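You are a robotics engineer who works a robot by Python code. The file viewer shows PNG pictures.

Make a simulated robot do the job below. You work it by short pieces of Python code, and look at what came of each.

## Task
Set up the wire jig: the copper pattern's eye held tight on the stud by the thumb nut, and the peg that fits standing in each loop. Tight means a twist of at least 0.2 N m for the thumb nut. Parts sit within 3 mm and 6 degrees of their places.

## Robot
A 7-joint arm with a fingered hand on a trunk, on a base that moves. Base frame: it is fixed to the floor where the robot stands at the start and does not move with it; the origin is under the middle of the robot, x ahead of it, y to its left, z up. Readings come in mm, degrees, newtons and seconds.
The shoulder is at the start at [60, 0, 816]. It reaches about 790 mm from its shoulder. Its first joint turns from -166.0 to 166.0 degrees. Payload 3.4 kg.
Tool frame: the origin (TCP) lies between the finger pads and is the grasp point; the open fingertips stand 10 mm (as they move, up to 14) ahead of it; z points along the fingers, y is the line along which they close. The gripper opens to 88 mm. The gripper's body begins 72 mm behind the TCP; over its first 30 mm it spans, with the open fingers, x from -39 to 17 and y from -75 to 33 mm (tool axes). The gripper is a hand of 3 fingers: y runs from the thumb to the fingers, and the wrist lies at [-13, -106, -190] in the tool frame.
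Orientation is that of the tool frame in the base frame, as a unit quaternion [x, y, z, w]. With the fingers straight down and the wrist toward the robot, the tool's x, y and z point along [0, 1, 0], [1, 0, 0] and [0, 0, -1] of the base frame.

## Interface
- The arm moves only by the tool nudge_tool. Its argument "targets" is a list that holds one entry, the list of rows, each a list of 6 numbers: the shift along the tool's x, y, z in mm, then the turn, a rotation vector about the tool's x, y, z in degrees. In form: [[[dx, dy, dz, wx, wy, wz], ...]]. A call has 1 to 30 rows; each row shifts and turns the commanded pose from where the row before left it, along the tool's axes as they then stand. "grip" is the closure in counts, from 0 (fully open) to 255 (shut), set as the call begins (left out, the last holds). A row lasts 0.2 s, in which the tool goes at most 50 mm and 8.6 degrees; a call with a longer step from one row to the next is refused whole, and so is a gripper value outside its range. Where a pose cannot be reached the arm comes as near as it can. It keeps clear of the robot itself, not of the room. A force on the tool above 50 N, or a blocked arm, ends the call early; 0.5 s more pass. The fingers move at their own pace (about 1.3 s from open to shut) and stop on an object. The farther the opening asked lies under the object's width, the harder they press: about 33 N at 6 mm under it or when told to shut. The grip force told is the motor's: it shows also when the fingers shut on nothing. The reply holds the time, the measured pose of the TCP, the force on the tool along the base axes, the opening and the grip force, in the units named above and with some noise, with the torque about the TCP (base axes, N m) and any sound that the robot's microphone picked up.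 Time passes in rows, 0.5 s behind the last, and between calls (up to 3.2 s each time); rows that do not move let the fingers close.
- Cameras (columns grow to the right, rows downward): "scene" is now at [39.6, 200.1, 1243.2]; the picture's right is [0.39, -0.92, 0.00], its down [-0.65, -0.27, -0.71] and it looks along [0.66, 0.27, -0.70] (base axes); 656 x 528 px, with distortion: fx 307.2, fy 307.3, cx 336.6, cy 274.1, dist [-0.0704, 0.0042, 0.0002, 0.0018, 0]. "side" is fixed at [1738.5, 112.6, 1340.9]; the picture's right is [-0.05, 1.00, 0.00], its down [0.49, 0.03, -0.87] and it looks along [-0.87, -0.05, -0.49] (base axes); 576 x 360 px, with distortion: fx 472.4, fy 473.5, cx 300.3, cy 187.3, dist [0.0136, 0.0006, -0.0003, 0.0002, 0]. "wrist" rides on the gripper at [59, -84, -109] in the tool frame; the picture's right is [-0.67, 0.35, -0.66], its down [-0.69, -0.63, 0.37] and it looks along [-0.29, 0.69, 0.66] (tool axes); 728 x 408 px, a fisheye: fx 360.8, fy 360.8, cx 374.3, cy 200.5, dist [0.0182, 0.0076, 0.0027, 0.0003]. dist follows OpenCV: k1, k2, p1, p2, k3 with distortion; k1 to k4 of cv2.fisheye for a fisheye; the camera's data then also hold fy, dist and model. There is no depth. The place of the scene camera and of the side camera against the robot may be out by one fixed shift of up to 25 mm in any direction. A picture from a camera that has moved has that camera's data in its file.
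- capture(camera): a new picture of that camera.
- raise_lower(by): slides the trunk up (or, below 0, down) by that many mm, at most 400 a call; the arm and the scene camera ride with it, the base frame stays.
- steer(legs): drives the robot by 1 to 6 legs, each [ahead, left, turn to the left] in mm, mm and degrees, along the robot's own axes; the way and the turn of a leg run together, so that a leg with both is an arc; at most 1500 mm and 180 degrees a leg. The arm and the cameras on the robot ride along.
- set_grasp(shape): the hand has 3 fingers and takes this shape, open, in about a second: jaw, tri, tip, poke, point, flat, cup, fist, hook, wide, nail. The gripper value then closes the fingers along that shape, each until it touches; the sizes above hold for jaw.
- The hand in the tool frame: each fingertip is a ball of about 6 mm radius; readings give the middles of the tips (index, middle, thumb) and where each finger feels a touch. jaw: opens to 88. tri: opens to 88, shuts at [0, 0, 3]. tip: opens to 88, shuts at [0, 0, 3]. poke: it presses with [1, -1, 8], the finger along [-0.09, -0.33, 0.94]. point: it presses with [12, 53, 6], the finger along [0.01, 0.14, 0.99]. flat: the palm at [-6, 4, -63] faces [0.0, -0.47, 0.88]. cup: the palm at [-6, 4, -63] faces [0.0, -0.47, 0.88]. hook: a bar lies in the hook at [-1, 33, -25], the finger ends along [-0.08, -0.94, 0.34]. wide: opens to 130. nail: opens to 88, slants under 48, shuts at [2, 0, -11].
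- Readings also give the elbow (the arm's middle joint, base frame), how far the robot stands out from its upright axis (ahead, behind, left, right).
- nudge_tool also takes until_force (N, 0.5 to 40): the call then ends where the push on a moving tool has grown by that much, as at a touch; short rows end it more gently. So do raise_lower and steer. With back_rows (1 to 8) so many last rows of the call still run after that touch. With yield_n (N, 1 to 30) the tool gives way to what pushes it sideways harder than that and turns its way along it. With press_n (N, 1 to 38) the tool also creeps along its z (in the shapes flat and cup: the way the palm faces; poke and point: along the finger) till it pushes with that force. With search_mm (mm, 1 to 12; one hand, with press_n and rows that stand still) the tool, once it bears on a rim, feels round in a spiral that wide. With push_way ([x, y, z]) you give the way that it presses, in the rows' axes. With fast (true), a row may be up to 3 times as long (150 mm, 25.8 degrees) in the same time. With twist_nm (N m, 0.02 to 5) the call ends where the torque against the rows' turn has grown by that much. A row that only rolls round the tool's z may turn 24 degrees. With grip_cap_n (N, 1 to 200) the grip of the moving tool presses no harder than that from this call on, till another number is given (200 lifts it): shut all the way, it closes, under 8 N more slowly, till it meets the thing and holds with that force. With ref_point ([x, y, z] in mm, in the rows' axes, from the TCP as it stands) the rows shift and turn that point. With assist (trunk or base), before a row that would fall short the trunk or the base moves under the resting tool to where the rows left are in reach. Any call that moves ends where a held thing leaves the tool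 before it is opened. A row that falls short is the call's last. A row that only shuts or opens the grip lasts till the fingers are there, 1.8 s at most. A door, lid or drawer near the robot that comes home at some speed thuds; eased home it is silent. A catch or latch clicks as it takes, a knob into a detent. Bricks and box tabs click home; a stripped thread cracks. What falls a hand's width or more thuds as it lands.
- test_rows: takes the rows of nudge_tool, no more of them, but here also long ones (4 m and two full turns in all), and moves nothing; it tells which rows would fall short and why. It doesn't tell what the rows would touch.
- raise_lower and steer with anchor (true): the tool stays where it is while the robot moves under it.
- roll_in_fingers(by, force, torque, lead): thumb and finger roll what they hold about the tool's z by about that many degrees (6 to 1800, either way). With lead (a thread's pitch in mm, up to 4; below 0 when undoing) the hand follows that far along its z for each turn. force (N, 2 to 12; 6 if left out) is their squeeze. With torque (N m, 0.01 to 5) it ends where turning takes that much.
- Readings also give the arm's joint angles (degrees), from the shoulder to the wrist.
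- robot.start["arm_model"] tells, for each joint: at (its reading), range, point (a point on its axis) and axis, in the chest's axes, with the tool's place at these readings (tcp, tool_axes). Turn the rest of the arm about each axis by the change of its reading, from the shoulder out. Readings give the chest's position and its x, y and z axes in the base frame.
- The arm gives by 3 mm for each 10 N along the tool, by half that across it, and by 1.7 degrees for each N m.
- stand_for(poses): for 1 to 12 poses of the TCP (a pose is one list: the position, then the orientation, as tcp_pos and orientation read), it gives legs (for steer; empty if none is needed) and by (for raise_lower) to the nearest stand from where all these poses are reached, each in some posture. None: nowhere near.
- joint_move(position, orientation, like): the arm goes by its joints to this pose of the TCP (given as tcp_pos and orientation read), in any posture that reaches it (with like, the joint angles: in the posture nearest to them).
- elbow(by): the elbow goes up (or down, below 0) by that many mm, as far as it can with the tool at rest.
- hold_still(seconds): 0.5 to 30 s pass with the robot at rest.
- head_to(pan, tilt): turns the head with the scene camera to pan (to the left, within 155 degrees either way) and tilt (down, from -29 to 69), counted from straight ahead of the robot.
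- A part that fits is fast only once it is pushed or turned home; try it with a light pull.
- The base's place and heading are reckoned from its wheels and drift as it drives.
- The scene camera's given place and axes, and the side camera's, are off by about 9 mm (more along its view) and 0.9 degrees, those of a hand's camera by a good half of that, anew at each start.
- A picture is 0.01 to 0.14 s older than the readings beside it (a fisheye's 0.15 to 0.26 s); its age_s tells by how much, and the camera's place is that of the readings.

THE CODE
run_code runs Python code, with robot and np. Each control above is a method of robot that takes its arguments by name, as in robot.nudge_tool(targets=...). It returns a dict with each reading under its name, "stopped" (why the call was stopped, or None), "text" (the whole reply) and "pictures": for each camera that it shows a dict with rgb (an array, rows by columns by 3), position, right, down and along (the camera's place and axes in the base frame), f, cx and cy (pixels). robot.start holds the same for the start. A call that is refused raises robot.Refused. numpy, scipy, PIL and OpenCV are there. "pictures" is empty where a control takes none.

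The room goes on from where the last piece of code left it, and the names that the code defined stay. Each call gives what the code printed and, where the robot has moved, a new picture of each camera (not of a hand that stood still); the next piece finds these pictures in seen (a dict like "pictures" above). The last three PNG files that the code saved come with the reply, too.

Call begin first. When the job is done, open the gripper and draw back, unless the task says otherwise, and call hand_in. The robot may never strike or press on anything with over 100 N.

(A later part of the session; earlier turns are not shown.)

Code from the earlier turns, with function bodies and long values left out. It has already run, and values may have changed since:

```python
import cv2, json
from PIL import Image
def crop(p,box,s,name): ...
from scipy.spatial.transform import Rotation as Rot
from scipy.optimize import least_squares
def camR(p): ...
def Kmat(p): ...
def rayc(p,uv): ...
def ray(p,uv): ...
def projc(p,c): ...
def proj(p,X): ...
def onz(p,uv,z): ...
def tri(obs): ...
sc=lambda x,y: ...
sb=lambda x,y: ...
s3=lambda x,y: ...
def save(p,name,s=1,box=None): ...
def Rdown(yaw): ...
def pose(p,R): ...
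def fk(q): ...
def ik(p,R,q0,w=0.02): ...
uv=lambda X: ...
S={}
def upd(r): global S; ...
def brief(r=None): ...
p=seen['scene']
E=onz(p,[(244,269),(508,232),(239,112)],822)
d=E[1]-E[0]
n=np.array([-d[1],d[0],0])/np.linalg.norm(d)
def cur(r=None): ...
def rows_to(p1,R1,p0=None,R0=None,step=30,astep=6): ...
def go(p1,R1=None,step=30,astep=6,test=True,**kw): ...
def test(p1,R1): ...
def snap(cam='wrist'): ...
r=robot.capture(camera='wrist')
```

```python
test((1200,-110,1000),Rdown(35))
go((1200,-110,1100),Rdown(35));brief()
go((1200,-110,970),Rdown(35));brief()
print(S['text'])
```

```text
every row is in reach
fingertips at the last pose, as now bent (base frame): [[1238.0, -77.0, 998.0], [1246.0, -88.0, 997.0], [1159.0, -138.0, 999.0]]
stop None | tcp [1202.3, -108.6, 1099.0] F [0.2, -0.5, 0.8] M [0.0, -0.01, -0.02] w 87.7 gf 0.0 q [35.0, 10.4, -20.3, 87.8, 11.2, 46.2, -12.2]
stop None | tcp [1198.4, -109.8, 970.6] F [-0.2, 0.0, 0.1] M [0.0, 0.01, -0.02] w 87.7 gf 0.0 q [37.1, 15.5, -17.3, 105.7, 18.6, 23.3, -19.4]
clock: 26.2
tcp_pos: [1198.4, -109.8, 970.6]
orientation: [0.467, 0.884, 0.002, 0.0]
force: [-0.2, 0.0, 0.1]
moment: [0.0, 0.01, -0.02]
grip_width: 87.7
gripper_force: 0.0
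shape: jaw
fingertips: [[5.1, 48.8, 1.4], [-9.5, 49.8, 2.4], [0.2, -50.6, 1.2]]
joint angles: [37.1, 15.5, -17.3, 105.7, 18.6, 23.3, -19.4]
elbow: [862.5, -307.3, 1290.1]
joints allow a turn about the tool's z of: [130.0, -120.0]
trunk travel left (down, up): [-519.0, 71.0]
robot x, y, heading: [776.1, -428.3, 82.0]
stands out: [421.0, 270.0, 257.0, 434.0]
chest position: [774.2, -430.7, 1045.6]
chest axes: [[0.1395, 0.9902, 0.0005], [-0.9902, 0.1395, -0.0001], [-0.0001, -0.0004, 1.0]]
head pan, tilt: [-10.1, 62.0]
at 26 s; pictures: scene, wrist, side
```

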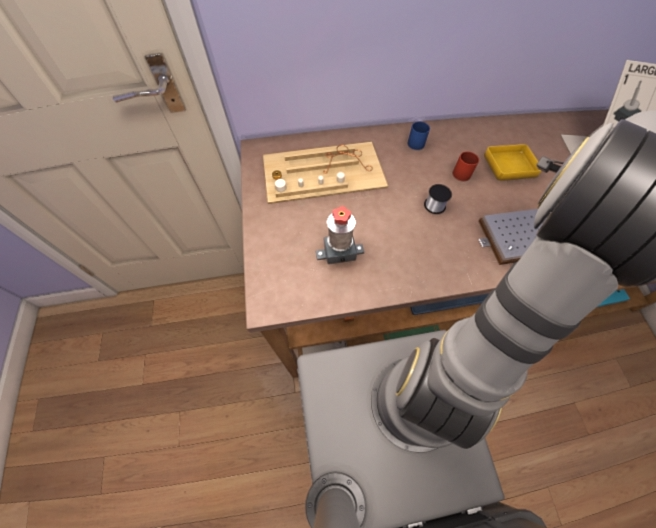

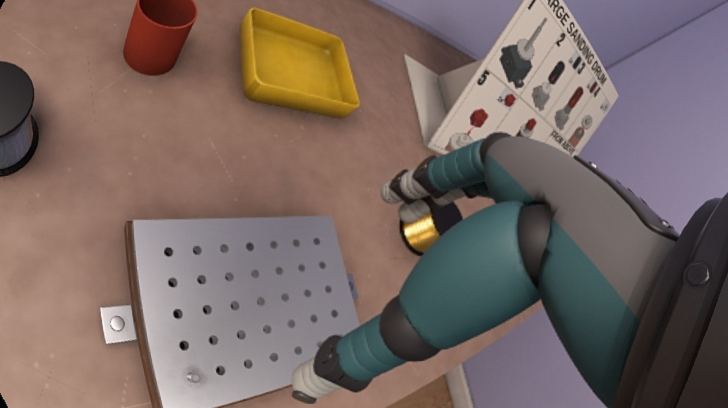

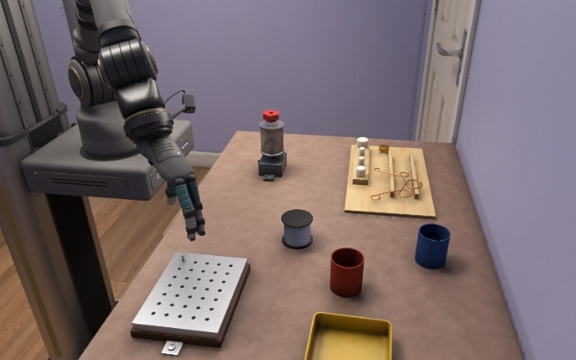

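```python
def view():
    r=upd(robot.hold_still(seconds=0.5))
    p=snap('wrist'); p['tcp'],p['R']=cur(r); p['S']=r; return p
def tilt(R,rx=0,ry=0): return R@Rot.from_rotvec(np.radians([rx,ry,0])).as_matrix()
CV=[view()]
for pos,R in [((1225,-150,930),Rdown(35)),((1200,-140,900),Rdown(35)),((1190,-110,930),Rdown(75)),((1230,-130,940),Rdown(0)),((1230,-130,950),tilt(Rdown(35),20,0)),((1210,-140,950),tilt(Rdown(50),10,20))]:
    go(pos,R);CV.append(view());brief()
for p in CV:
    print(p['R'].T@(p['position']-p['tcp']),(p['R'].T@camR(p)).T.ravel().round(4),p['age_s'])
def mosaic(ps,name,cols=2,s=1,box=None):
    ims=[Image.fromarray(np.asarray(p['rgb']).astype(np.uint8)) for p in ps]
    if box: ims=[i.crop(box) for i in ims]
    ims=[i.resize((int(i.width*s),int(i.height*s)),Image.BICUBIC) for i in ims]
    w,h=ims[0].size;M=Image.new('RGB',(w*cols,h*((len(ims)+cols-1)//cols)))
    for k,i in enumerate(ims):M.paste(i,((k%cols)*w,(k//cols)*h))
    M.save(name)
mosaic(CV[1:],'a.png')
```

```text
stop None | tcp [1225.1, -151.2, 929.6] F [0.2, 0.5, -0.6] M [0.01, 0.02, 0.0] w 87.7 gf 0.1 q [52.8, 20.4, -8.0, 106.6, 32.8, 19.5, -40.6]
stop None | tcp [1199.7, -138.8, 900.9] F [0.3, -1.1, 0.0] M [0.01, 0.03, -0.05] w 87.7 gf 0.0 q [51.4, 20.7, -5.7, 112.4, 34.5, 12.6, -40.6]
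stop None | tcp [1190.7, -110.1, 929.1] F [0.0, 0.0, 0.1] M [0.0, -0.01, 0.0] w 87.7 gf 0.0 q [71.3, 26.8, 13.1, 97.7, 38.6, 39.4, -80.5]
stop None | tcp [1229.7, -129.6, 939.3] F [0.7, 0.2, 0.7] M [0.0, 0.01, 0.02] w 87.7 gf 0.0 q [9.4, 31.1, -48.3, 100.6, 5.7, 26.0, 30.7]
stop None | tcp [1231.0, -130.5, 950.5] F [0.2, -0.3, -0.4] M [-0.01, 0.0, -0.01] w 87.7 gf 0.1 q [41.3, 34.9, -21.0, 77.6, 18.6, 53.5, -19.4]
stop None | tcp [1208.9, -140.9, 949.8] F [0.0, -0.8, -0.5] M [0.04, -0.04, 0.01] w 87.7 gf 0.1 q [60.5, 31.6, -7.7, 85.4, 41.7, 56.7, -49.7]
[  57.29  -82.58 -109.66] [-0.67  0.35 -0.66 -0.69 -0.63  0.36 -0.28  0.69  0.66] 0.186
[  59.7   -82.48 -108.97] [-0.67  0.35 -0.66 -0.69 -0.63  0.36 -0.29  0.69  0.66] 0.179
[  58.41  -83.39 -108.98] [-0.67  0.35 -0.65 -0.69 -0.63  0.37 -0.28  0.69  0.66] 0.19
[  57.08  -83.17 -108.28] [-0.67  0.35 -0.66 -0.69 -0.63  0.37 -0.29  0.69  0.66] 0.197
[  59.34  -82.47 -109.74] [-0.67  0.35 -0.66 -0.69 -0.63  0.36 -0.28  0.69  0.66] 0.182
[  59.01  -84.16 -109.09] [-0.67  0.35 -0.65 -0.69 -0.63  0.36 -0.28  0.69  0.66] 0.172
[  58.53  -82.77 -110.43] [-0.67  0.35 -0.66 -0.69 -0.63  0.37 -0.29  0.69  0.66] 0.197
at 40 s; pictures: scene, wrist, side, a.png
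```

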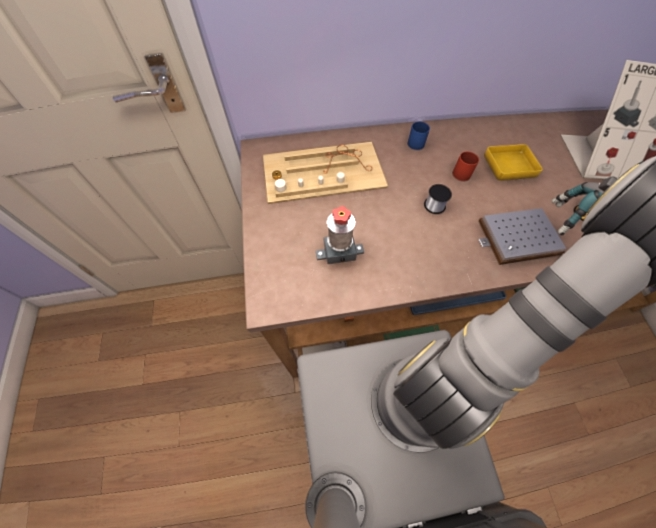

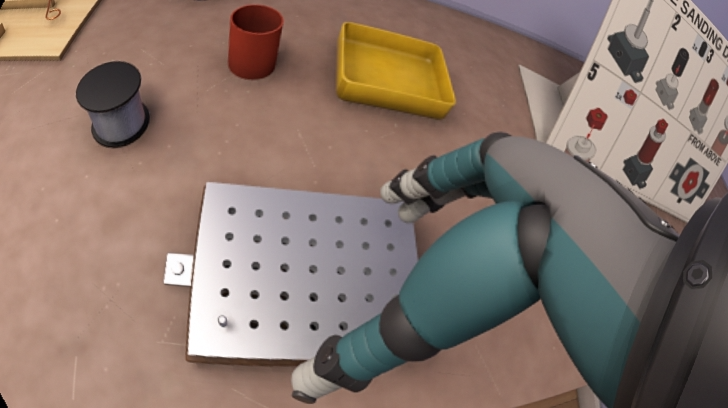

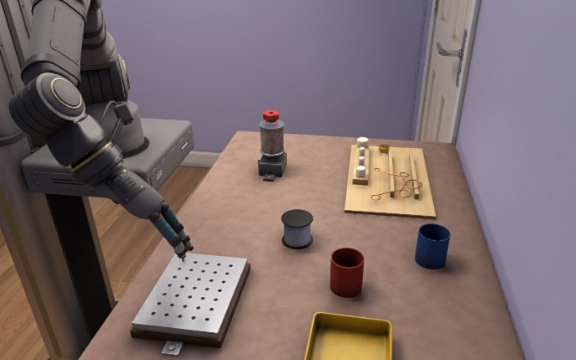

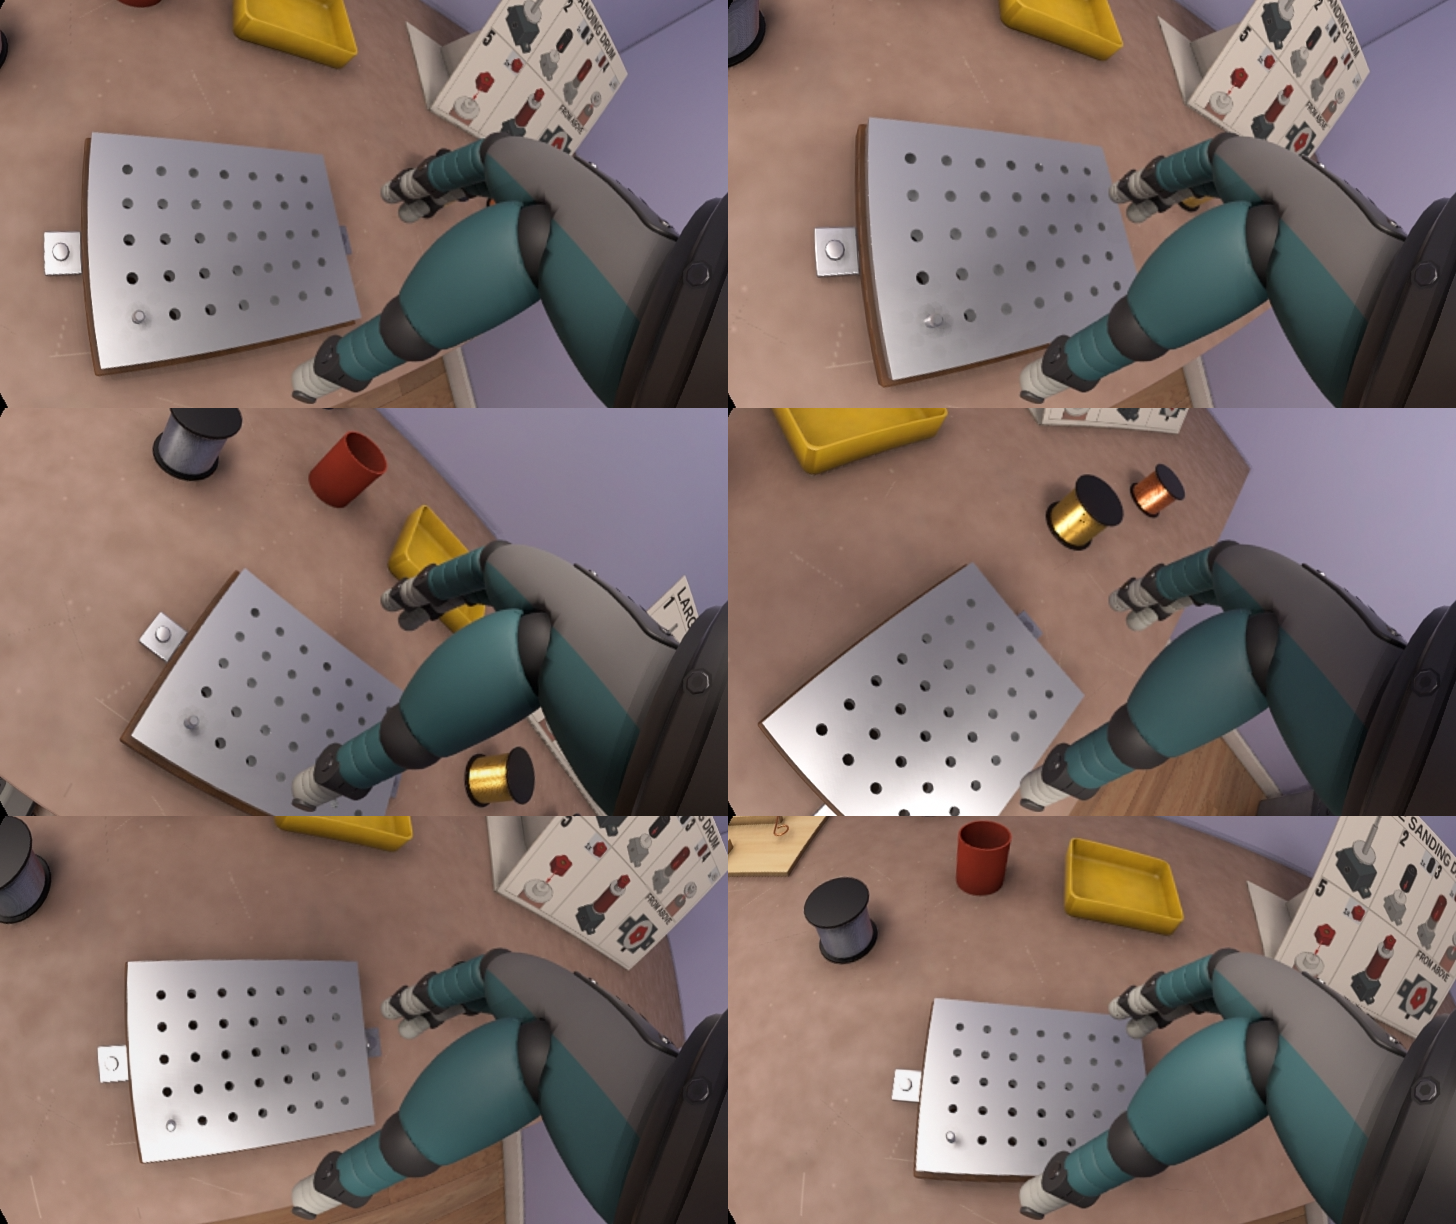

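```python
from scipy import ndimage as ndi
seeds=[{(0,4):(168,252),(6,4):(316,241),(0,1):(184,345),(3,0):(274,357)},
{(0,4):(127,169),(6,4):(304,179),(0,1):(132,278),(6,0):(328,291)},
{(0,4):(182,158),(6,4):(359,171),(0,1):(194,277),(6,0):(389,285)},
{(0,4):(255,204),(0,1):(206,283),(1,0):(220,334),(3,4):(327,258)},
{(6,4):(243,195),(6,0):(321,285),(0,4):(93,321),(1,4):(121,296)},
{(0,4):(161,179),(6,4):(333,173),(0,1):(167,276),(6,0):(345,284)},
{(0,4):(232,211),(6,4):(388,223),(0,1):(224,293),(3,0):(314,325)}]
PITCH=20.
def pnp(p,X,uvs,Rc,tc):
    # camera pose (Rc,tc) in the frame of X
    def f(x): return (projc(p,(X-x[3:])@(Rc@Rot.from_rotvec(x[:3]).as_matrix()))-uvs).ravel()
    s=least_squares(f,np.r_[0,0,0,tc],loss='soft_l1',f_scale=0.5)
    return Rc@Rot.from_rotvec(s.x[:3]).as_matrix(),s.x[3:],s.fun.reshape(-1,2)
def Rz(a): return Rot.from_euler('z',a,degrees=True).as_matrix()
JR,Jt=Rz(-8.75),np.array([1135,-160,846.])
def rect(p,Rc,tc,c,half,res,z=0):
    g=np.arange(-half,half+1e-6,res);xx,yy=np.meshgrid(g,g)
    X=np.c_[c[0]+xx.ravel(),c[1]+yy.ravel(),np.full(xx.size,z)]
    u=projc(p,(X-tc)@Rc).astype(np.float32)
    return cv2.remap(np.asarray(p['rgb']).astype(np.float32),u[:,0].reshape(xx.shape),u[:,1].reshape(xx.shape),cv2.INTER_CUBIC),xx,yy
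def holes(p,Rc,tc,skip=()):
    out={}
    for i in range(7):
        for j in range(5):
            if (i,j)==(0,0) or (i,j) in skip:continue
            c=np.array([i*PITCH,j*PITCH,0]);u=projc(p,(c-tc)@Rc)[0]
            if not(8<u[0]<720 and 8<u[1]<400):continue
            im,xx,yy=rect(p,Rc,tc,c,7,0.2);g=im.mean(2)
            gy,gx=np.gradient(ndi.gaussian_filter(g,1.0))
            a=np.linspace(0,2*np.pi,48,endpoint=False)
            def sc_(x,y,r):
                co=[(y+r*np.sin(a)+7)/.2,(x+r*np.cos(a)+7)/.2]
                return ndi.map_coordinates(gx,co,order=1)*np.cos(a)+ndi.map_coordinates(gy,co,order=1)*np.sin(a)
            from scipy.optimize import minimize
            fn=lambda v:-(lambda e:np.sign(e)*np.sqrt(abs(e)))(sc_(*v)).mean()
            best=min(((fn((x,y,2.7)),x,y) for x in np.arange(-2,2.1,.5) for y in np.arange(-2,2.1,.5)))
            s=minimize(fn,[best[1],best[2],2.7],method='Nelder-Mead',options=dict(xatol=.02,fatol=1e-3,initial_simplex=np.array([best[1],best[2],2.7])+np.r_[np.zeros((1,3)),.3*np.eye(3)]))
            e=sc_(*s.x);rr=np.hypot(xx-s.x[0],yy-s.x[1]);ring=im[(rr>4.2)&(rr<6)]
            if (e>0.25).mean()>0.85 and 2<s.x[2]<3.5 and ring.mean(1).std()<0.1*ring.mean() and abs(ring[:,0].mean()-ring[:,1].mean())<20:
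                out[(i,j)]=(projc(p,(c+[s.x[0],s.x[1],0]-tc)@Rc)[0],s.x[2])
    return out
for p,sd in zip(CV,seeds):
    X=np.array([[i*PITCH,j*PITCH,0] for i,j in sd]);Rc,tc,e=pnp(p,X,np.array(list(sd.values()),float),JR.T@camR(p),JR.T@(p['position']-Jt))
    for it in range(2):
        H=holes(p,Rc,tc);X=np.array([[i*PITCH,j*PITCH,0] for i,j in H]);uvs=np.array([h[0] for h in H.values()])
        Rc,tc,e=pnp(p,X,uvs,Rc,tc)
    p['H']=(X,uvs);p['Rc'],p['tc']=Rc,tc
    print(len(H),np.sqrt((e**2).mean()).round(3),abs(e).max().round(2),np.mean([h[1] for h in H.values()]).round(2),tc, p['position']-camR(p)@Rc.T@tc)
```

```text
32 0.106 0.27 2.99 [-53.14  23.11 233.18] [1146.34 -138.95  846.92]
34 0.094 0.25 3.01 [-20.55 -14.85 193.06] [1145.21 -138.66  845.12]
34 0.11 0.27 3.01 [-46.05  -6.39 163.51] [1144.06 -137.91  846.22]
24 0.085 0.19 2.99 [-28.04 -40.95 191.91] [1147.48 -139.42  845.5 ]
32 0.096 0.3 3.03 [ -6.69  66.03 203.04] [1144.68 -136.63  846.34]
34 0.111 0.29 2.98 [ 12.39  34.26 235.23] [1144.64 -138.9   846.43]
31 0.105 0.29 2.94 [ 17.59 -36.05 239.81] [1145.37 -139.65  846.07]
at 40 s; pictures: none, as the robot has not moved
```

```python
Rm0=Rot.from_matrix([p['R'].T@camR(p) for p in CV]).mean().as_matrix(); tm0=np.array([59,-84,-109.])
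print(Rm0.T.round(4), np.mean([p['R'].T@(p['position']-p['tcp']) for p in CV],0))
def toolpose(p):
    # mean of the reading and of the pose that the picture's camera data imply
    R2=camR(p)@Rm0.T; t2=p['position']-R2@tm0
    R=Rot.from_matrix([p['R'],R2]).mean().as_matrix(); return (p['tcp']+t2)/2,R
def he(views,free_scale=True,mode='mean'):
    def f(x):
        Rm=Rm0@Rot.from_rotvec(x[:3]).as_matrix();tm=tm0+x[3:6];Rj=Rot.from_rotvec([x[10],x[11],0]).as_matrix()@Rz(x[9]);tj=x[6:9];s=x[12] if free_scale else 1
        o=[]
        for p in views:
            t,R=toolpose(p) if mode=='mean' else (p['tcp'],p['R'])
            Rt=Rj@p['Rc']@Rm.T; tt=tj+Rj@(p['tc']*s)-Rt@tm
            o+=list((tt-t)/0.5)+list(np.degrees(Rot.from_matrix(Rt@R.T).as_rotvec())/0.1)
        return np.r_[o,x[3:6]/5,x[10:12]/0.002,(x[12]-1)/0.05]
    s=least_squares(f,np.r_[0,0,0,0,0,0,1145,-138,846,-8.75,0,0,1.],x_scale='jac')
    cov=np.linalg.inv(s.jac.T@s.jac)
    return s,np.sqrt(np.diag(cov))
for m in('mean','tcp'):
  for fs in (True,False):
    s,sd=he(CV,fs,m);print(np.degrees(s.x[:3]),s.x[3:10],np.degrees(s.x[10:12]),s.x[12].round(4),'sd',sd[3:10]);
  print(s.fun[:42].reshape(-1,6)*[.5,.5,.5,.1,.1,.1])
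```

```text
[[-0.67  0.35 -0.66]
 [-0.69 -0.63  0.36]
 [-0.28  0.69  0.66]] [  58.48  -83.   -109.31]
[ 0.02 -0.01 -0.08] [   0.55    2.76   -0.94 1146.64 -136.88  846.22   -8.13] [-0.04  0.09] 1.0024 sd [0.75 0.72 1.4  0.66 0.57 1.22 0.21]
[ 0.02 -0.01 -0.08] [   0.37    2.92   -0.63 1146.79 -136.91  846.41   -8.14] [-0.04  0.09] 1.0 sd [0.58 0.58 1.12 0.52 0.57 1.11 0.21]
[[-0.69  0.21 -0.83 -0.17 -0.08 -0.09]
 [-0.21  0.53  0.48 -0.03  0.1   0.06]
 [ 0.84 -0.89 -0.56  0.11  0.07  0.03]
 [-0.09 -0.11  0.07  0.02 -0.12 -0.03]
 [-0.04 -0.46 -0.2   0.06 -0.01 -0.02]
 [-0.34  0.13  0.46  0.03 -0.01  0.08]
 [ 0.53  0.59  0.58  0.05  0.04 -0.05]]
[ 0.08 -0.03 -0.18] [   0.55    2.15   -0.16 1145.61 -137.43  844.93   -8.03] [-0.06  0.06] 1.0046 sd [0.75 0.72 1.4  0.66 0.57 1.22 0.21]
[ 0.07 -0.02 -0.17] [   0.21    2.46    0.43 1145.89 -137.49  845.28   -8.03] [-0.06  0.06] 1.0 sd [0.58 0.58 1.12 0.52 0.57 1.11 0.21]
[[-0.3  -0.21 -0.51 -0.16 -0.12 -0.05]
 [-0.56  0.97  0.29 -0.08  0.15  0.06]
 [ 0.5  -0.97 -0.74  0.16  0.11  0.09]
 [ 0.15 -0.05 -0.26  0.05 -0.16 -0.09]
 [ 0.16 -0.6   0.1   0.08 -0.05 -0.02]
 [-0.93  0.17  0.22  0.    0.    0.08]
 [ 0.98  0.69  0.9   0.04  0.05 -0.09]]
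at 40 s; pictures: none, as the robot has not moved
```

```python
s,sd=he(CV,False,'mean')
Rm=Rm0@Rot.from_rotvec(s.x[:3]).as_matrix();tm=tm0+s.x[3:6];Jt=s.x[6:9].copy();JR=Rz(s.x[9])
def view(n=4):
    rs=[];
    for i in range(n):
        r=upd(robot.hold_still(seconds=0.5));rs.append(cur(r))
    p=snap('wrist');p['S']=r
    R2=camR(p)@Rm0.T;rs.append((p['position']-R2@tm0,R2))
    p['raw']=np.array([a for a,b in rs])
    p['tcp']=np.mean([a for a,b in rs[:-1]],0);p['R']=Rot.from_matrix([b for a,b in rs]).mean().as_matrix()
    setcam(p,p['R']@Rm,p['tcp']+p['R']@tm);return p
def setcam(p,Rc,tc):
    p['position']=np.array(tc);p['right'],p['down'],p['along']=Rc.T.copy()
go((1150,-100,1060),Rdown(45));brief()
test((900,230,1060),tilt(Rdown(80),0,0))
go((920,230,1060),Rdown(80));brief()
go((920,250,960),Rdown(80));brief()
TV=[view(8)];print(TV[0]['raw'],TV[0]['raw'].std(0))
save(TV[0],'a.png',2)
```

```text
stop None | tcp [1149.7, -98.3, 1060.9] F [-0.2, 0.5, -0.2] M [0.0, 0.03, 0.01] w 87.7 gf 0.1 q [41.1, 2.9, -9.4, 103.3, 14.2, 38.5, -21.6]
every row is in reach
fingertips at the last pose, as now bent (base frame): [[904.0, 277.0, 1056.0], [918.0, 276.0, 1055.0], [892.0, 179.0, 1057.0]]
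stop None | tcp [919.0, 228.7, 1056.5] F [0.0, 0.6, 1.1] M [0.0, 0.0, -0.02] w 87.7 gf 0.1 q [9.7, 42.2, 6.1, 48.4, -2.1, 53.2, -3.8]
stop None | tcp [921.9, 249.9, 961.4] F [-0.4, 0.5, -0.1] M [0.03, -0.01, 0.0] w 87.7 gf 0.0 q [9.5, 49.1, 5.9, 54.7, -2.0, 39.0, -3.8]
[[921.9  249.9  961.5 ]
 [921.9  249.9  961.5 ]
 [921.9  249.9  961.5 ]
 [921.9  249.9  961.5 ]
 [921.9  249.9  961.5 ]
 [921.9  249.9  961.5 ]
 [921.9  249.9  961.5 ]
 [921.9  249.9  961.5 ]
 [922.21 249.86 961.74]] [0.1  0.01 0.07]
at 50 s; pictures: scene, wrist, side, a.png
```

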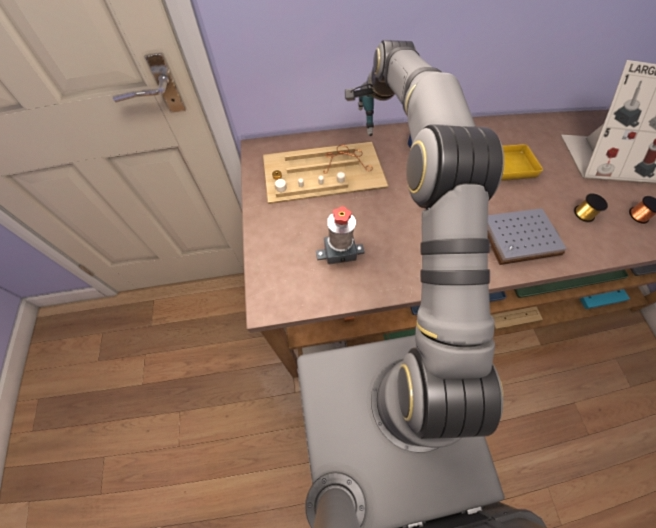

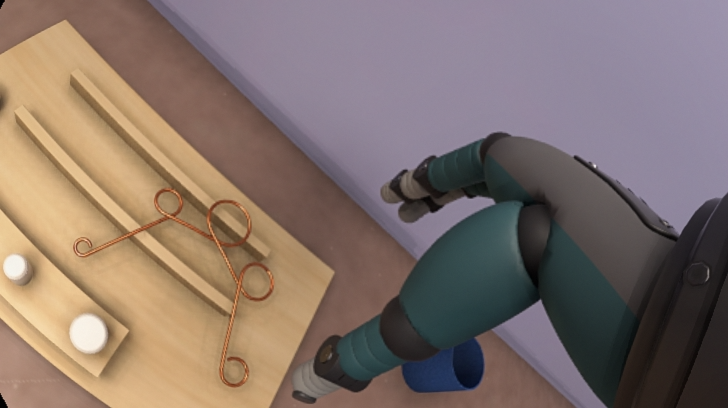

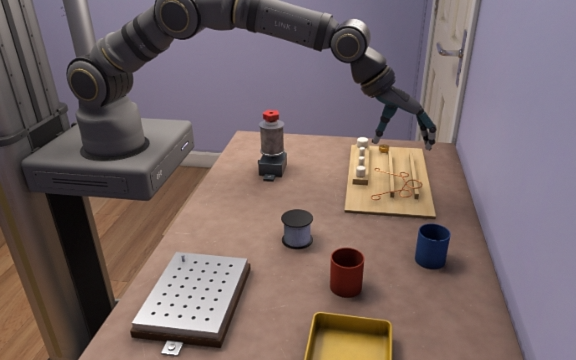

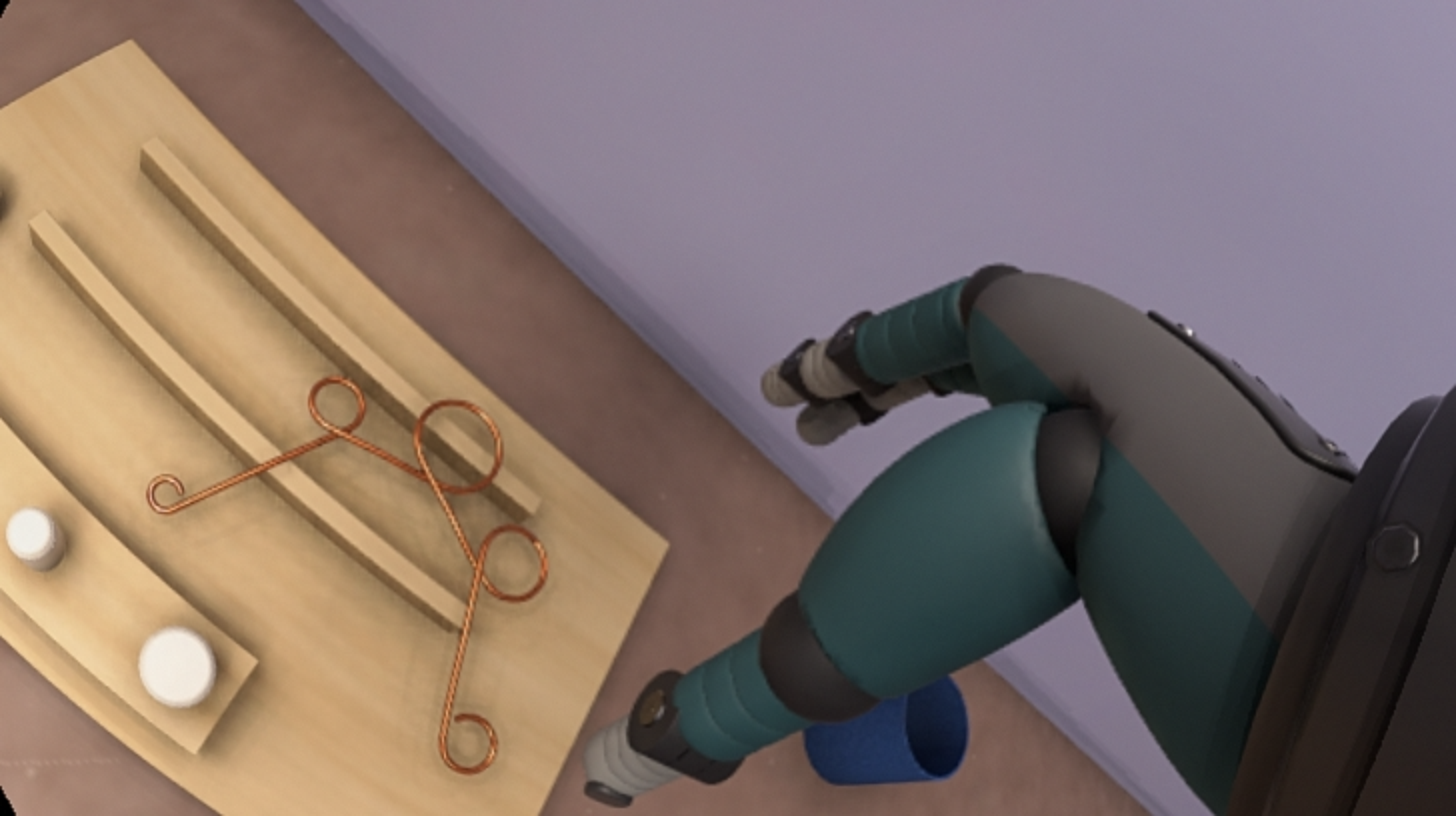

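```python
def view():
    r=upd(robot.hold_still(seconds=0.5))
    p=snap('wrist');p['S']=r;p['tcp0'],p['R0']=cur(r)
    R2=camR(p)@Rm0.T;p['tcp1'],p['R1']=p['position']-R2@tm0,R2
    p['tcp']=(p['tcp0']+p['tcp1'])/2;p['R']=Rot.from_matrix([p['R0'],R2]).mean().as_matrix()
    setcam(p,p['R']@Rm,p['tcp']+p['R']@tm);return p
for pos,R in [((880,270,915),Rdown(80)),((850,240,915),Rdown(80)),((900,250,930),tilt(Rdown(80),15,10)),((780,230,930),Rdown(88)),((700,230,930),Rdown(95))]:
    go(pos,R);TV.append(view());brief();print(TV[-1]['tcp1']-TV[-1]['tcp0'])
mosaic(TV[1:],'a.png')
```

```text
stop None | tcp [879.6, 270.6, 915.2] F [0.0, -0.9, 0.6] M [-0.02, -0.01, 0.0] w 87.7 gf 0.1 q [3.5, 55.6, 3.5, 51.5, -3.8, 36.0, 1.6]
[-0.16 -0.5   2.09]
stop None | tcp [848.7, 240.3, 915.2] F [0.7, 0.8, 0.3] M [0.01, 0.0, 0.01] w 87.7 gf 0.0 q [-0.9, 45.6, 0.6, 68.7, -5.4, 29.0, 7.1]
[1.13 0.32 0.93]
stop None | tcp [896.4, 246.0, 927.7] F [-1.0, -0.1, -0.3] M [0.02, -0.01, 0.02] w 87.7 gf 0.1 q [8.8, 72.3, 12.5, 16.5, -2.1, 68.2, -2.1]
[0.84 2.05 0.06]
stop None | tcp [778.6, 230.1, 929.2] F [0.1, -0.7, 0.4] M [-0.02, 0.02, -0.02] w 87.7 gf 0.1 q [-4.4, 41.7, 4.5, 72.8, -6.8, 29.0, 5.6]
[0.87 1.79 0.87]
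stop None | tcp [700.5, 228.4, 931.0] F [-0.2, 0.0, 0.6] M [0.01, 0.0, -0.01] w 87.7 gf 0.1 q [-12.0, 42.3, 4.8, 71.6, -8.9, 29.3, 7.8]
[ 1.01  1.57 -0.02]
at 59 s; pictures: scene, wrist, side, a.png
```

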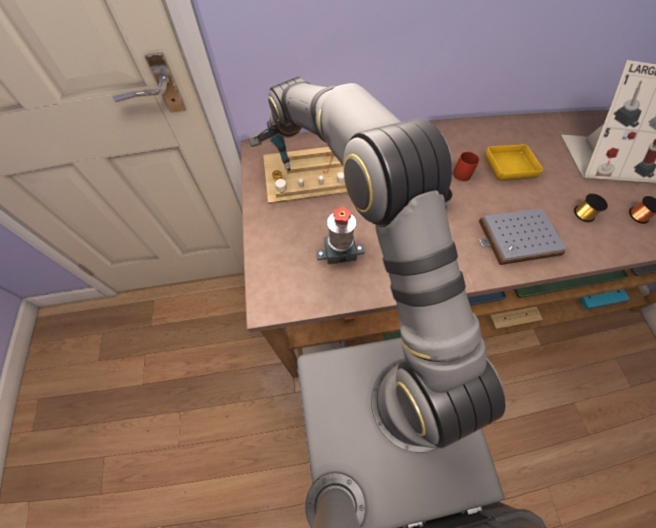

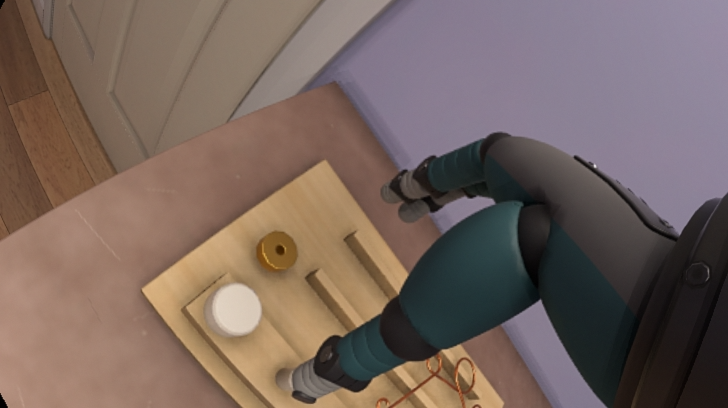

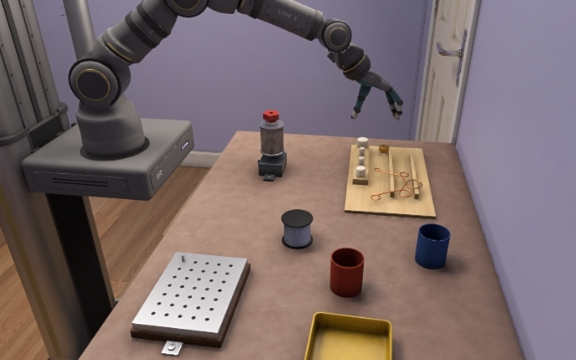

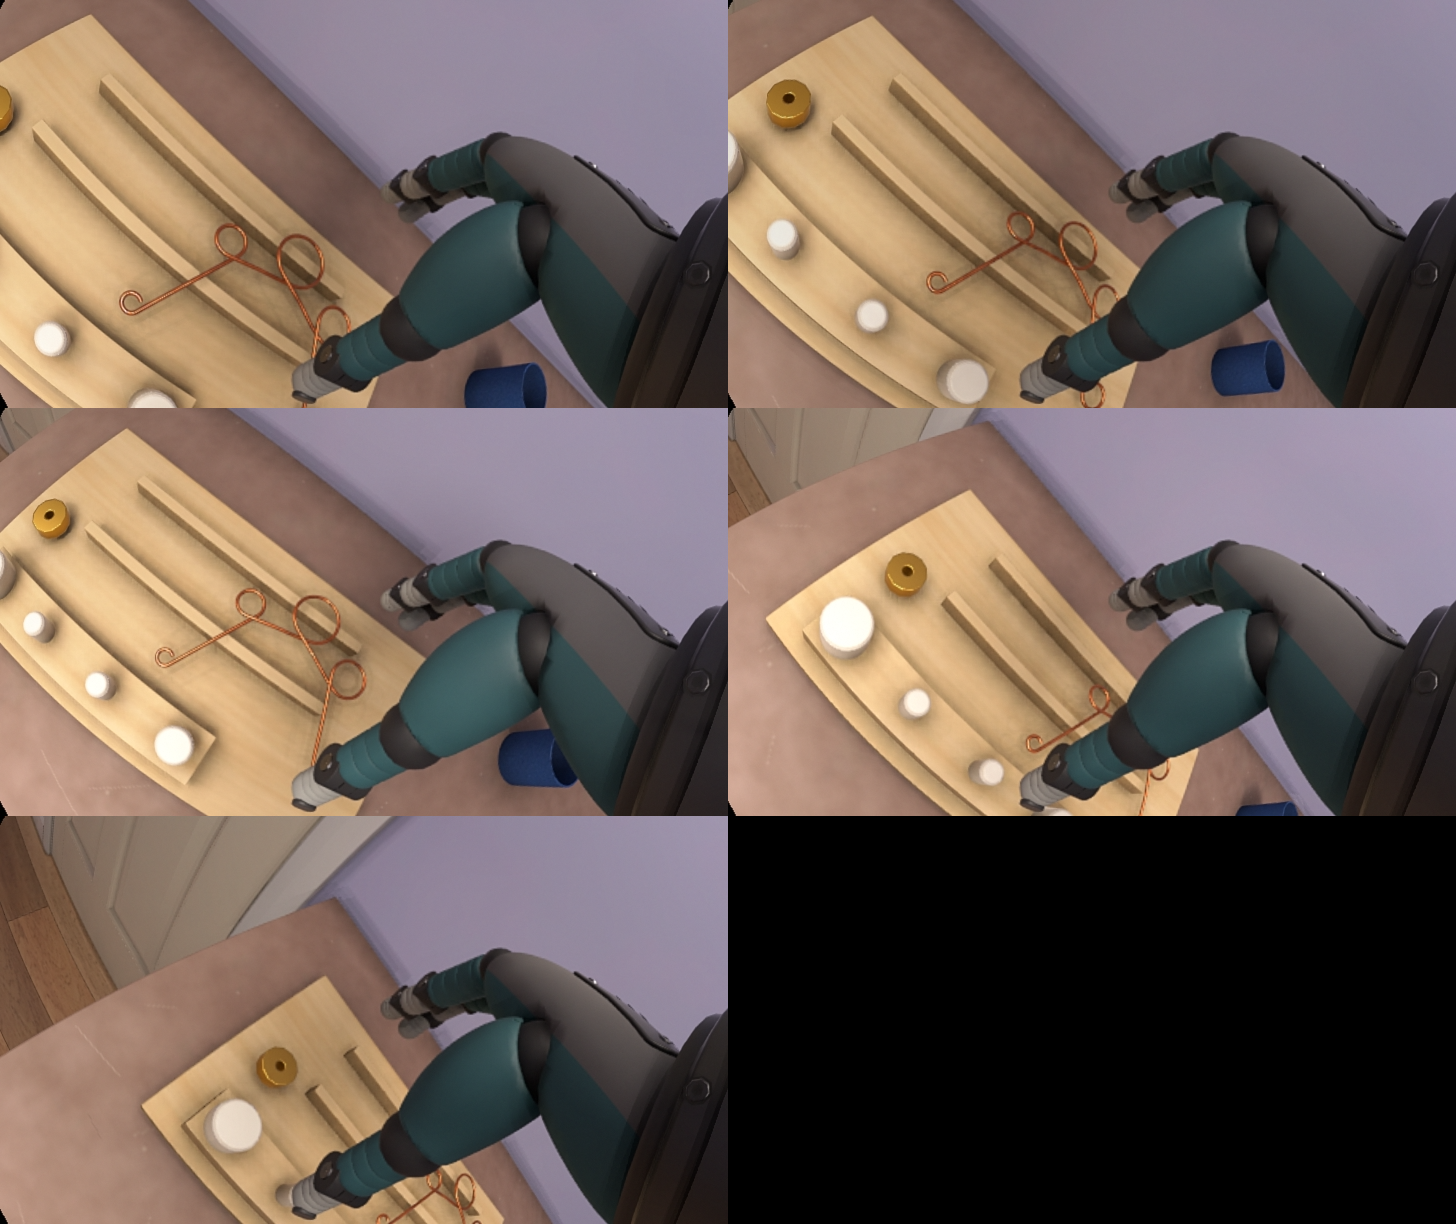

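```python
_tp=toolpose
def toolpose(p):
    R2=camR(p)@Rm0.T; return p['position']-R2@tm0,R2
s2,sd=he(CV,False,'mean');print(np.degrees(s2.x[:3]),s2.x[3:10],np.degrees(s2.x[10:12]));print(s2.fun[:42].reshape(-1,6)*[.5,.5,.5,.1,.1,.1])
toolpose=_tp
pts={'nut':{2:(61,98),3:(49,107),4:(179,163),5:(280,250)},
'pegA':{4:(118,215),5:(236,310)},
'pegB':{2:(54,235),3:(34,215),4:(189,295)},
'pegC':{0:(15,267),1:(50,339),2:(144,316),3:(96,276),4:(263,364)},
'pegD':{0:(88,333),2:(239,382),3:(174,338)},
'eye':{0:(82,247),1:(131,303),2:(209,282),3:(165,249),4:(307,335)},
'L1':{0:(168,202),1:(231,241),2:(292,226),3:(251,196),4:(371,290)},
'L2':{0:(229,223),1:(300,260),2:(350,244),3:(317,212)},
'L3':{0:(256,281),3:(348,271)},
'trayFL':{0:(66,19),1:(91,15),2:(144,15),3:(127,21),4:(241,81),5:(326,160)}}
for k,d in pts.items():
    X,e=tri([(TV[i],u) for i,u in d.items()]);print(k,X,np.round(e,1))
def ortho(p,c,hx,hy,res,z,ang=0):
    xx,yy=np.meshgrid(np.arange(-hx,hx+1e-6,res),np.arange(hy,-hy-1e-6,-res))
    X=np.c_[xx.ravel(),yy.ravel(),np.zeros(xx.size)]@Rz(ang).T+[c[0],c[1],z]
    u=proj(p,X).astype(np.float32)
    return cv2.remap(np.asarray(p['rgb']).astype(np.uint8),u[:,0].reshape(xx.shape),u[:,1].reshape(xx.shape),cv2.INTER_CUBIC)
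def grid(im,c,hx,hy,res,step=10):
    im=im.copy();ov=im.copy()
    for x in np.arange(np.ceil((c[0]-hx)/step)*step,c[0]+hx,step):
        u=int(round((x-c[0]+hx)/res));cv2.line(ov,(u,0),(u,im.shape[0]),(0,0,255),1);cv2.putText(im,'%d'%x,(u+2,12),0,.4,(0,0,0));cv2.putText(ov,'%d'%x,(u+2,12),0,.4,(0,0,0))
    for y in np.arange(np.ceil((c[1]-hy)/step)*step,c[1]+hy,step):
        u=int(round((c[1]+hy-y)/res));cv2.line(ov,(0,u),(im.shape[1],u),(0,0,255),1);cv2.putText(im,'%d'%y,(2,u-2),0,.4,(0,0,0));cv2.putText(ov,'%d'%y,(2,u-2),0,.4,(0,0,0))
    return cv2.addWeighted(im,.75,ov,.25,0)
```

```text
[-0.04  0.    0.01] [   0.54    3.39   -1.69 1147.68 -136.33  847.53   -8.24] [-0.02  0.11]
[[-1.08  0.62 -1.14 -0.17 -0.03 -0.14]
 [ 0.13  0.08  0.66  0.03  0.05  0.07]
 [ 1.19 -0.81 -0.37  0.06  0.02 -0.03]
 [-0.32 -0.17  0.4  -0.02 -0.08  0.03]
 [-0.25 -0.32 -0.51  0.05  0.02 -0.03]
 [ 0.25  0.1   0.69  0.05 -0.03  0.08]
 [ 0.08  0.5   0.27  0.07  0.04 -0.02]]
nut [683.53 261.34 842.4 ] [1.3 0.9 1.8 1.5]
pegA [683.17 204.53 864.  ] [1.2 1.1]
pegB [734.28 200.59 857.64] [1.  0.4 1. ]
pegC [786.07 193.26 858.32] [1.1 0.6 0.9 0.6 0.2]
pegD [838.17 186.64 857.16] [0.7 0.7 0.5]
eye [808.47 227.7  841.94] [1.1 0.7 1.4 0.9 0.6]
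L1 [837.59 284.5  842.87] [0.6 0.2 1.7 1.  0.4]
L2 [880.77 299.14 841.18] [1.4 1.  1.7 1.2]
L3 [919.24 274.66 833.64] [0.1 0.2]
trayFL [664.25 362.27 826.77] [0.7 0.2 1.4 1.6 2.5 1.7]
at 59 s; pictures: none, as the robot has not moved
```

```python
c=(878,255)
for i,n in [(0,'a'),(1,'b'),(3,'c')]:
    Image.fromarray(grid(ortho(TV[i],c,90,70,0.16,842),c,90,70,0.16)).save(n+'.png')
```

```text
at 59 s; pictures: a.png, b.png, c.png
```

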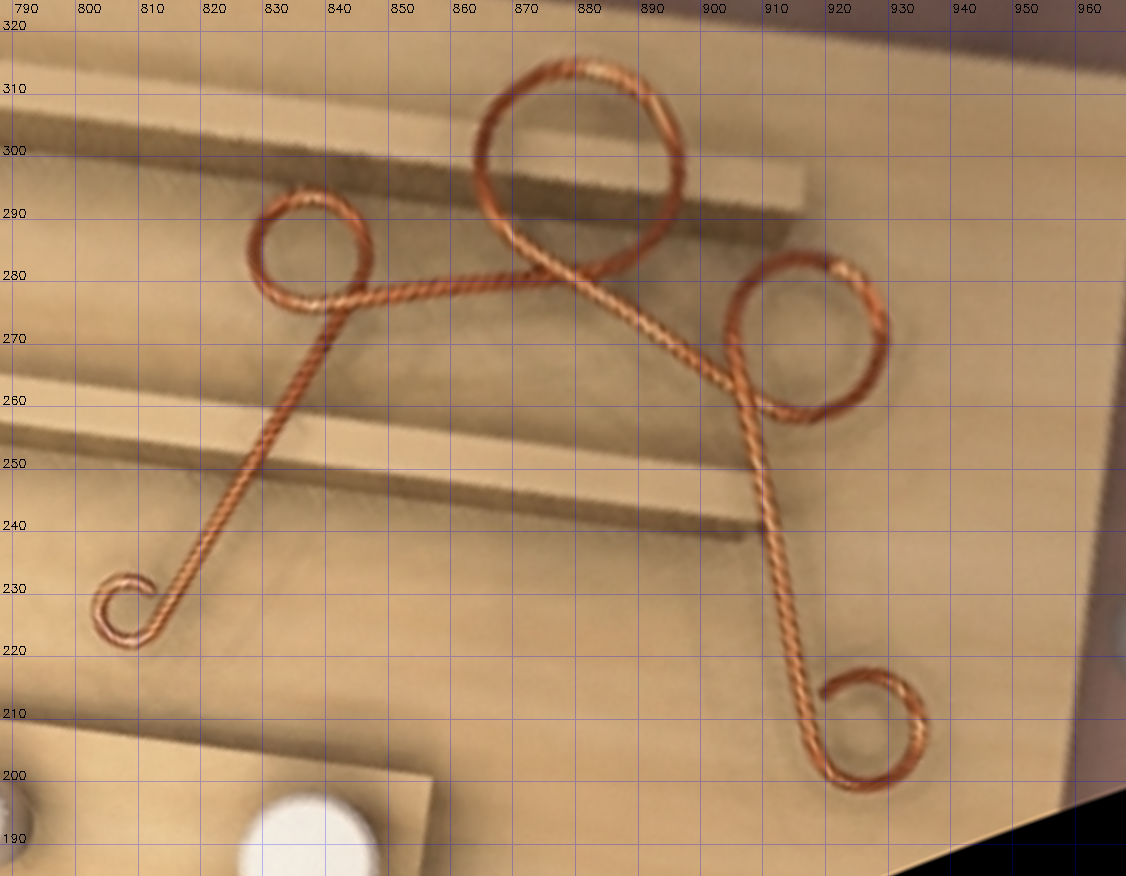

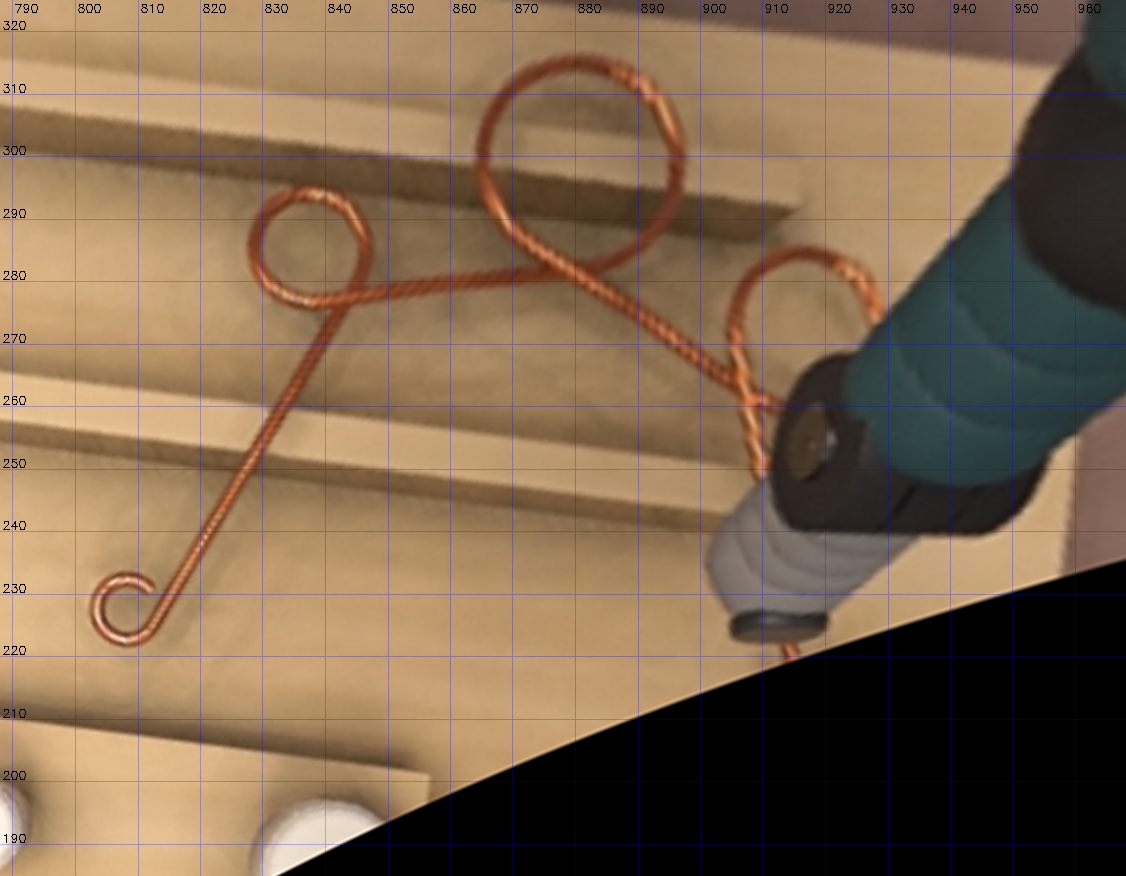

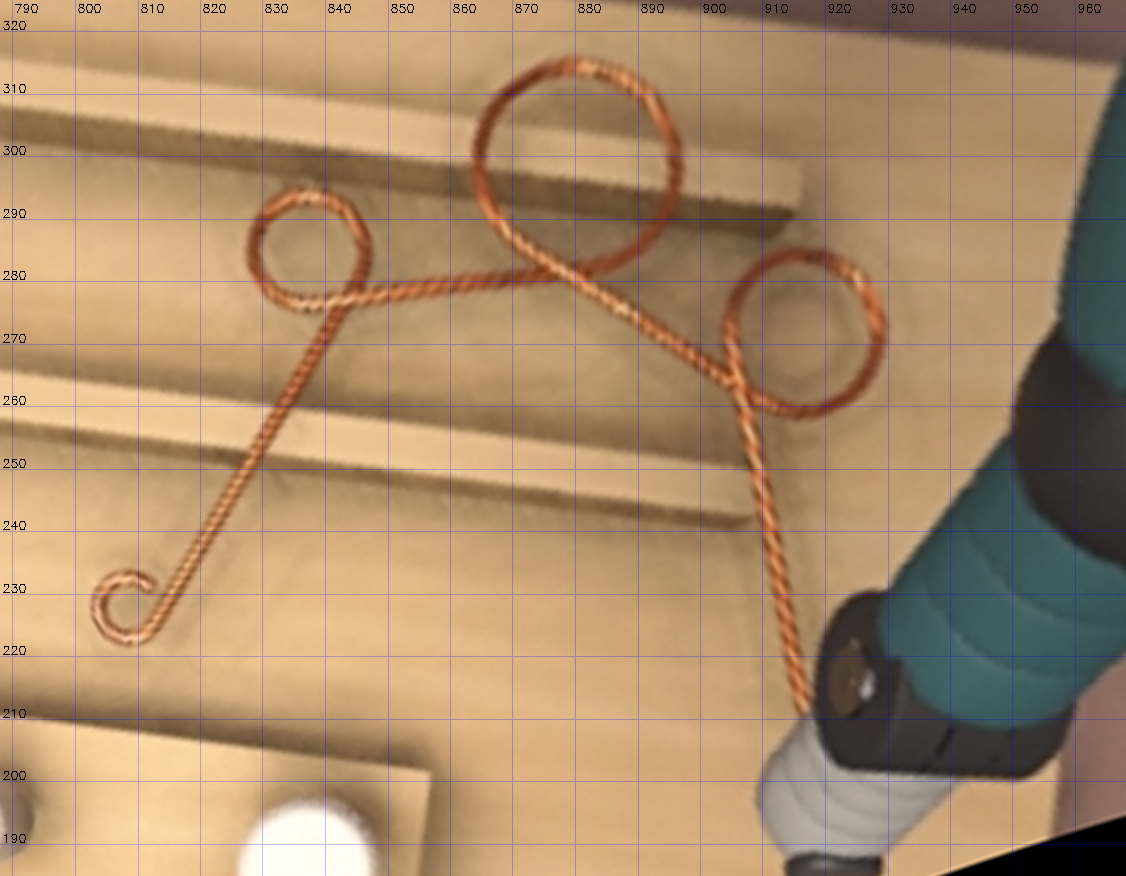

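```python
def tiles(ims,name,cols):
    h=max(i.shape[0] for i in ims);w=max(i.shape[1] for i in ims)
    M=np.zeros((h*((len(ims)+cols-1)//cols),w*cols,3),np.uint8)
    for k,i in enumerate(ims):M[(k//cols)*h:(k//cols)*h+i.shape[0],(k%cols)*w:(k%cols)*w+i.shape[1]]=i
    Image.fromarray(M).save(name)
def og(p,c,h,res,z,step=5): return grid(ortho(p,c,h,h,res,z),c,h,h,res,step)
tiles([og(TV[i],(683.5,261.3),22,.11,842.4) for i in (2,3,4,5)]+[og(TV[i],(683,204.5),22,.11,864) for i in (4,5)],'a.png',3)
tiles([og(TV[2],(734.3,200.6),16,.08,858),og(TV[2],(786,193.3),16,.08,858),og(TV[2],(838.2,186.6),16,.08,858),og(TV[4],(734.3,200.6),16,.08,858),og(TV[4],(786,193.3),16,.08,858),og(TV[0],(838.2,186.6),16,.08,858)],'b.png',3)
ims=[]
for i in (0,1,2,3,5,6):
    p=CV[i];im,_,_=rect(p,p['Rc'],p['tc'],(0,0),16,.08,0);ims.append(grid(np.clip(im[::-1],0,255).astype(np.uint8),(0,0),16,16,.08,5));print(p['tc'])
tiles(ims,'c.png',3)
```

```text
[-53.14  23.11 233.18]
[-20.55 -14.85 193.06]
[-46.05  -6.39 163.51]
[-28.04 -40.95 191.91]
[ 12.39  34.26 235.23]
[ 17.59 -36.05 239.81]
at 59 s; pictures: a.png, b.png, c.png
```

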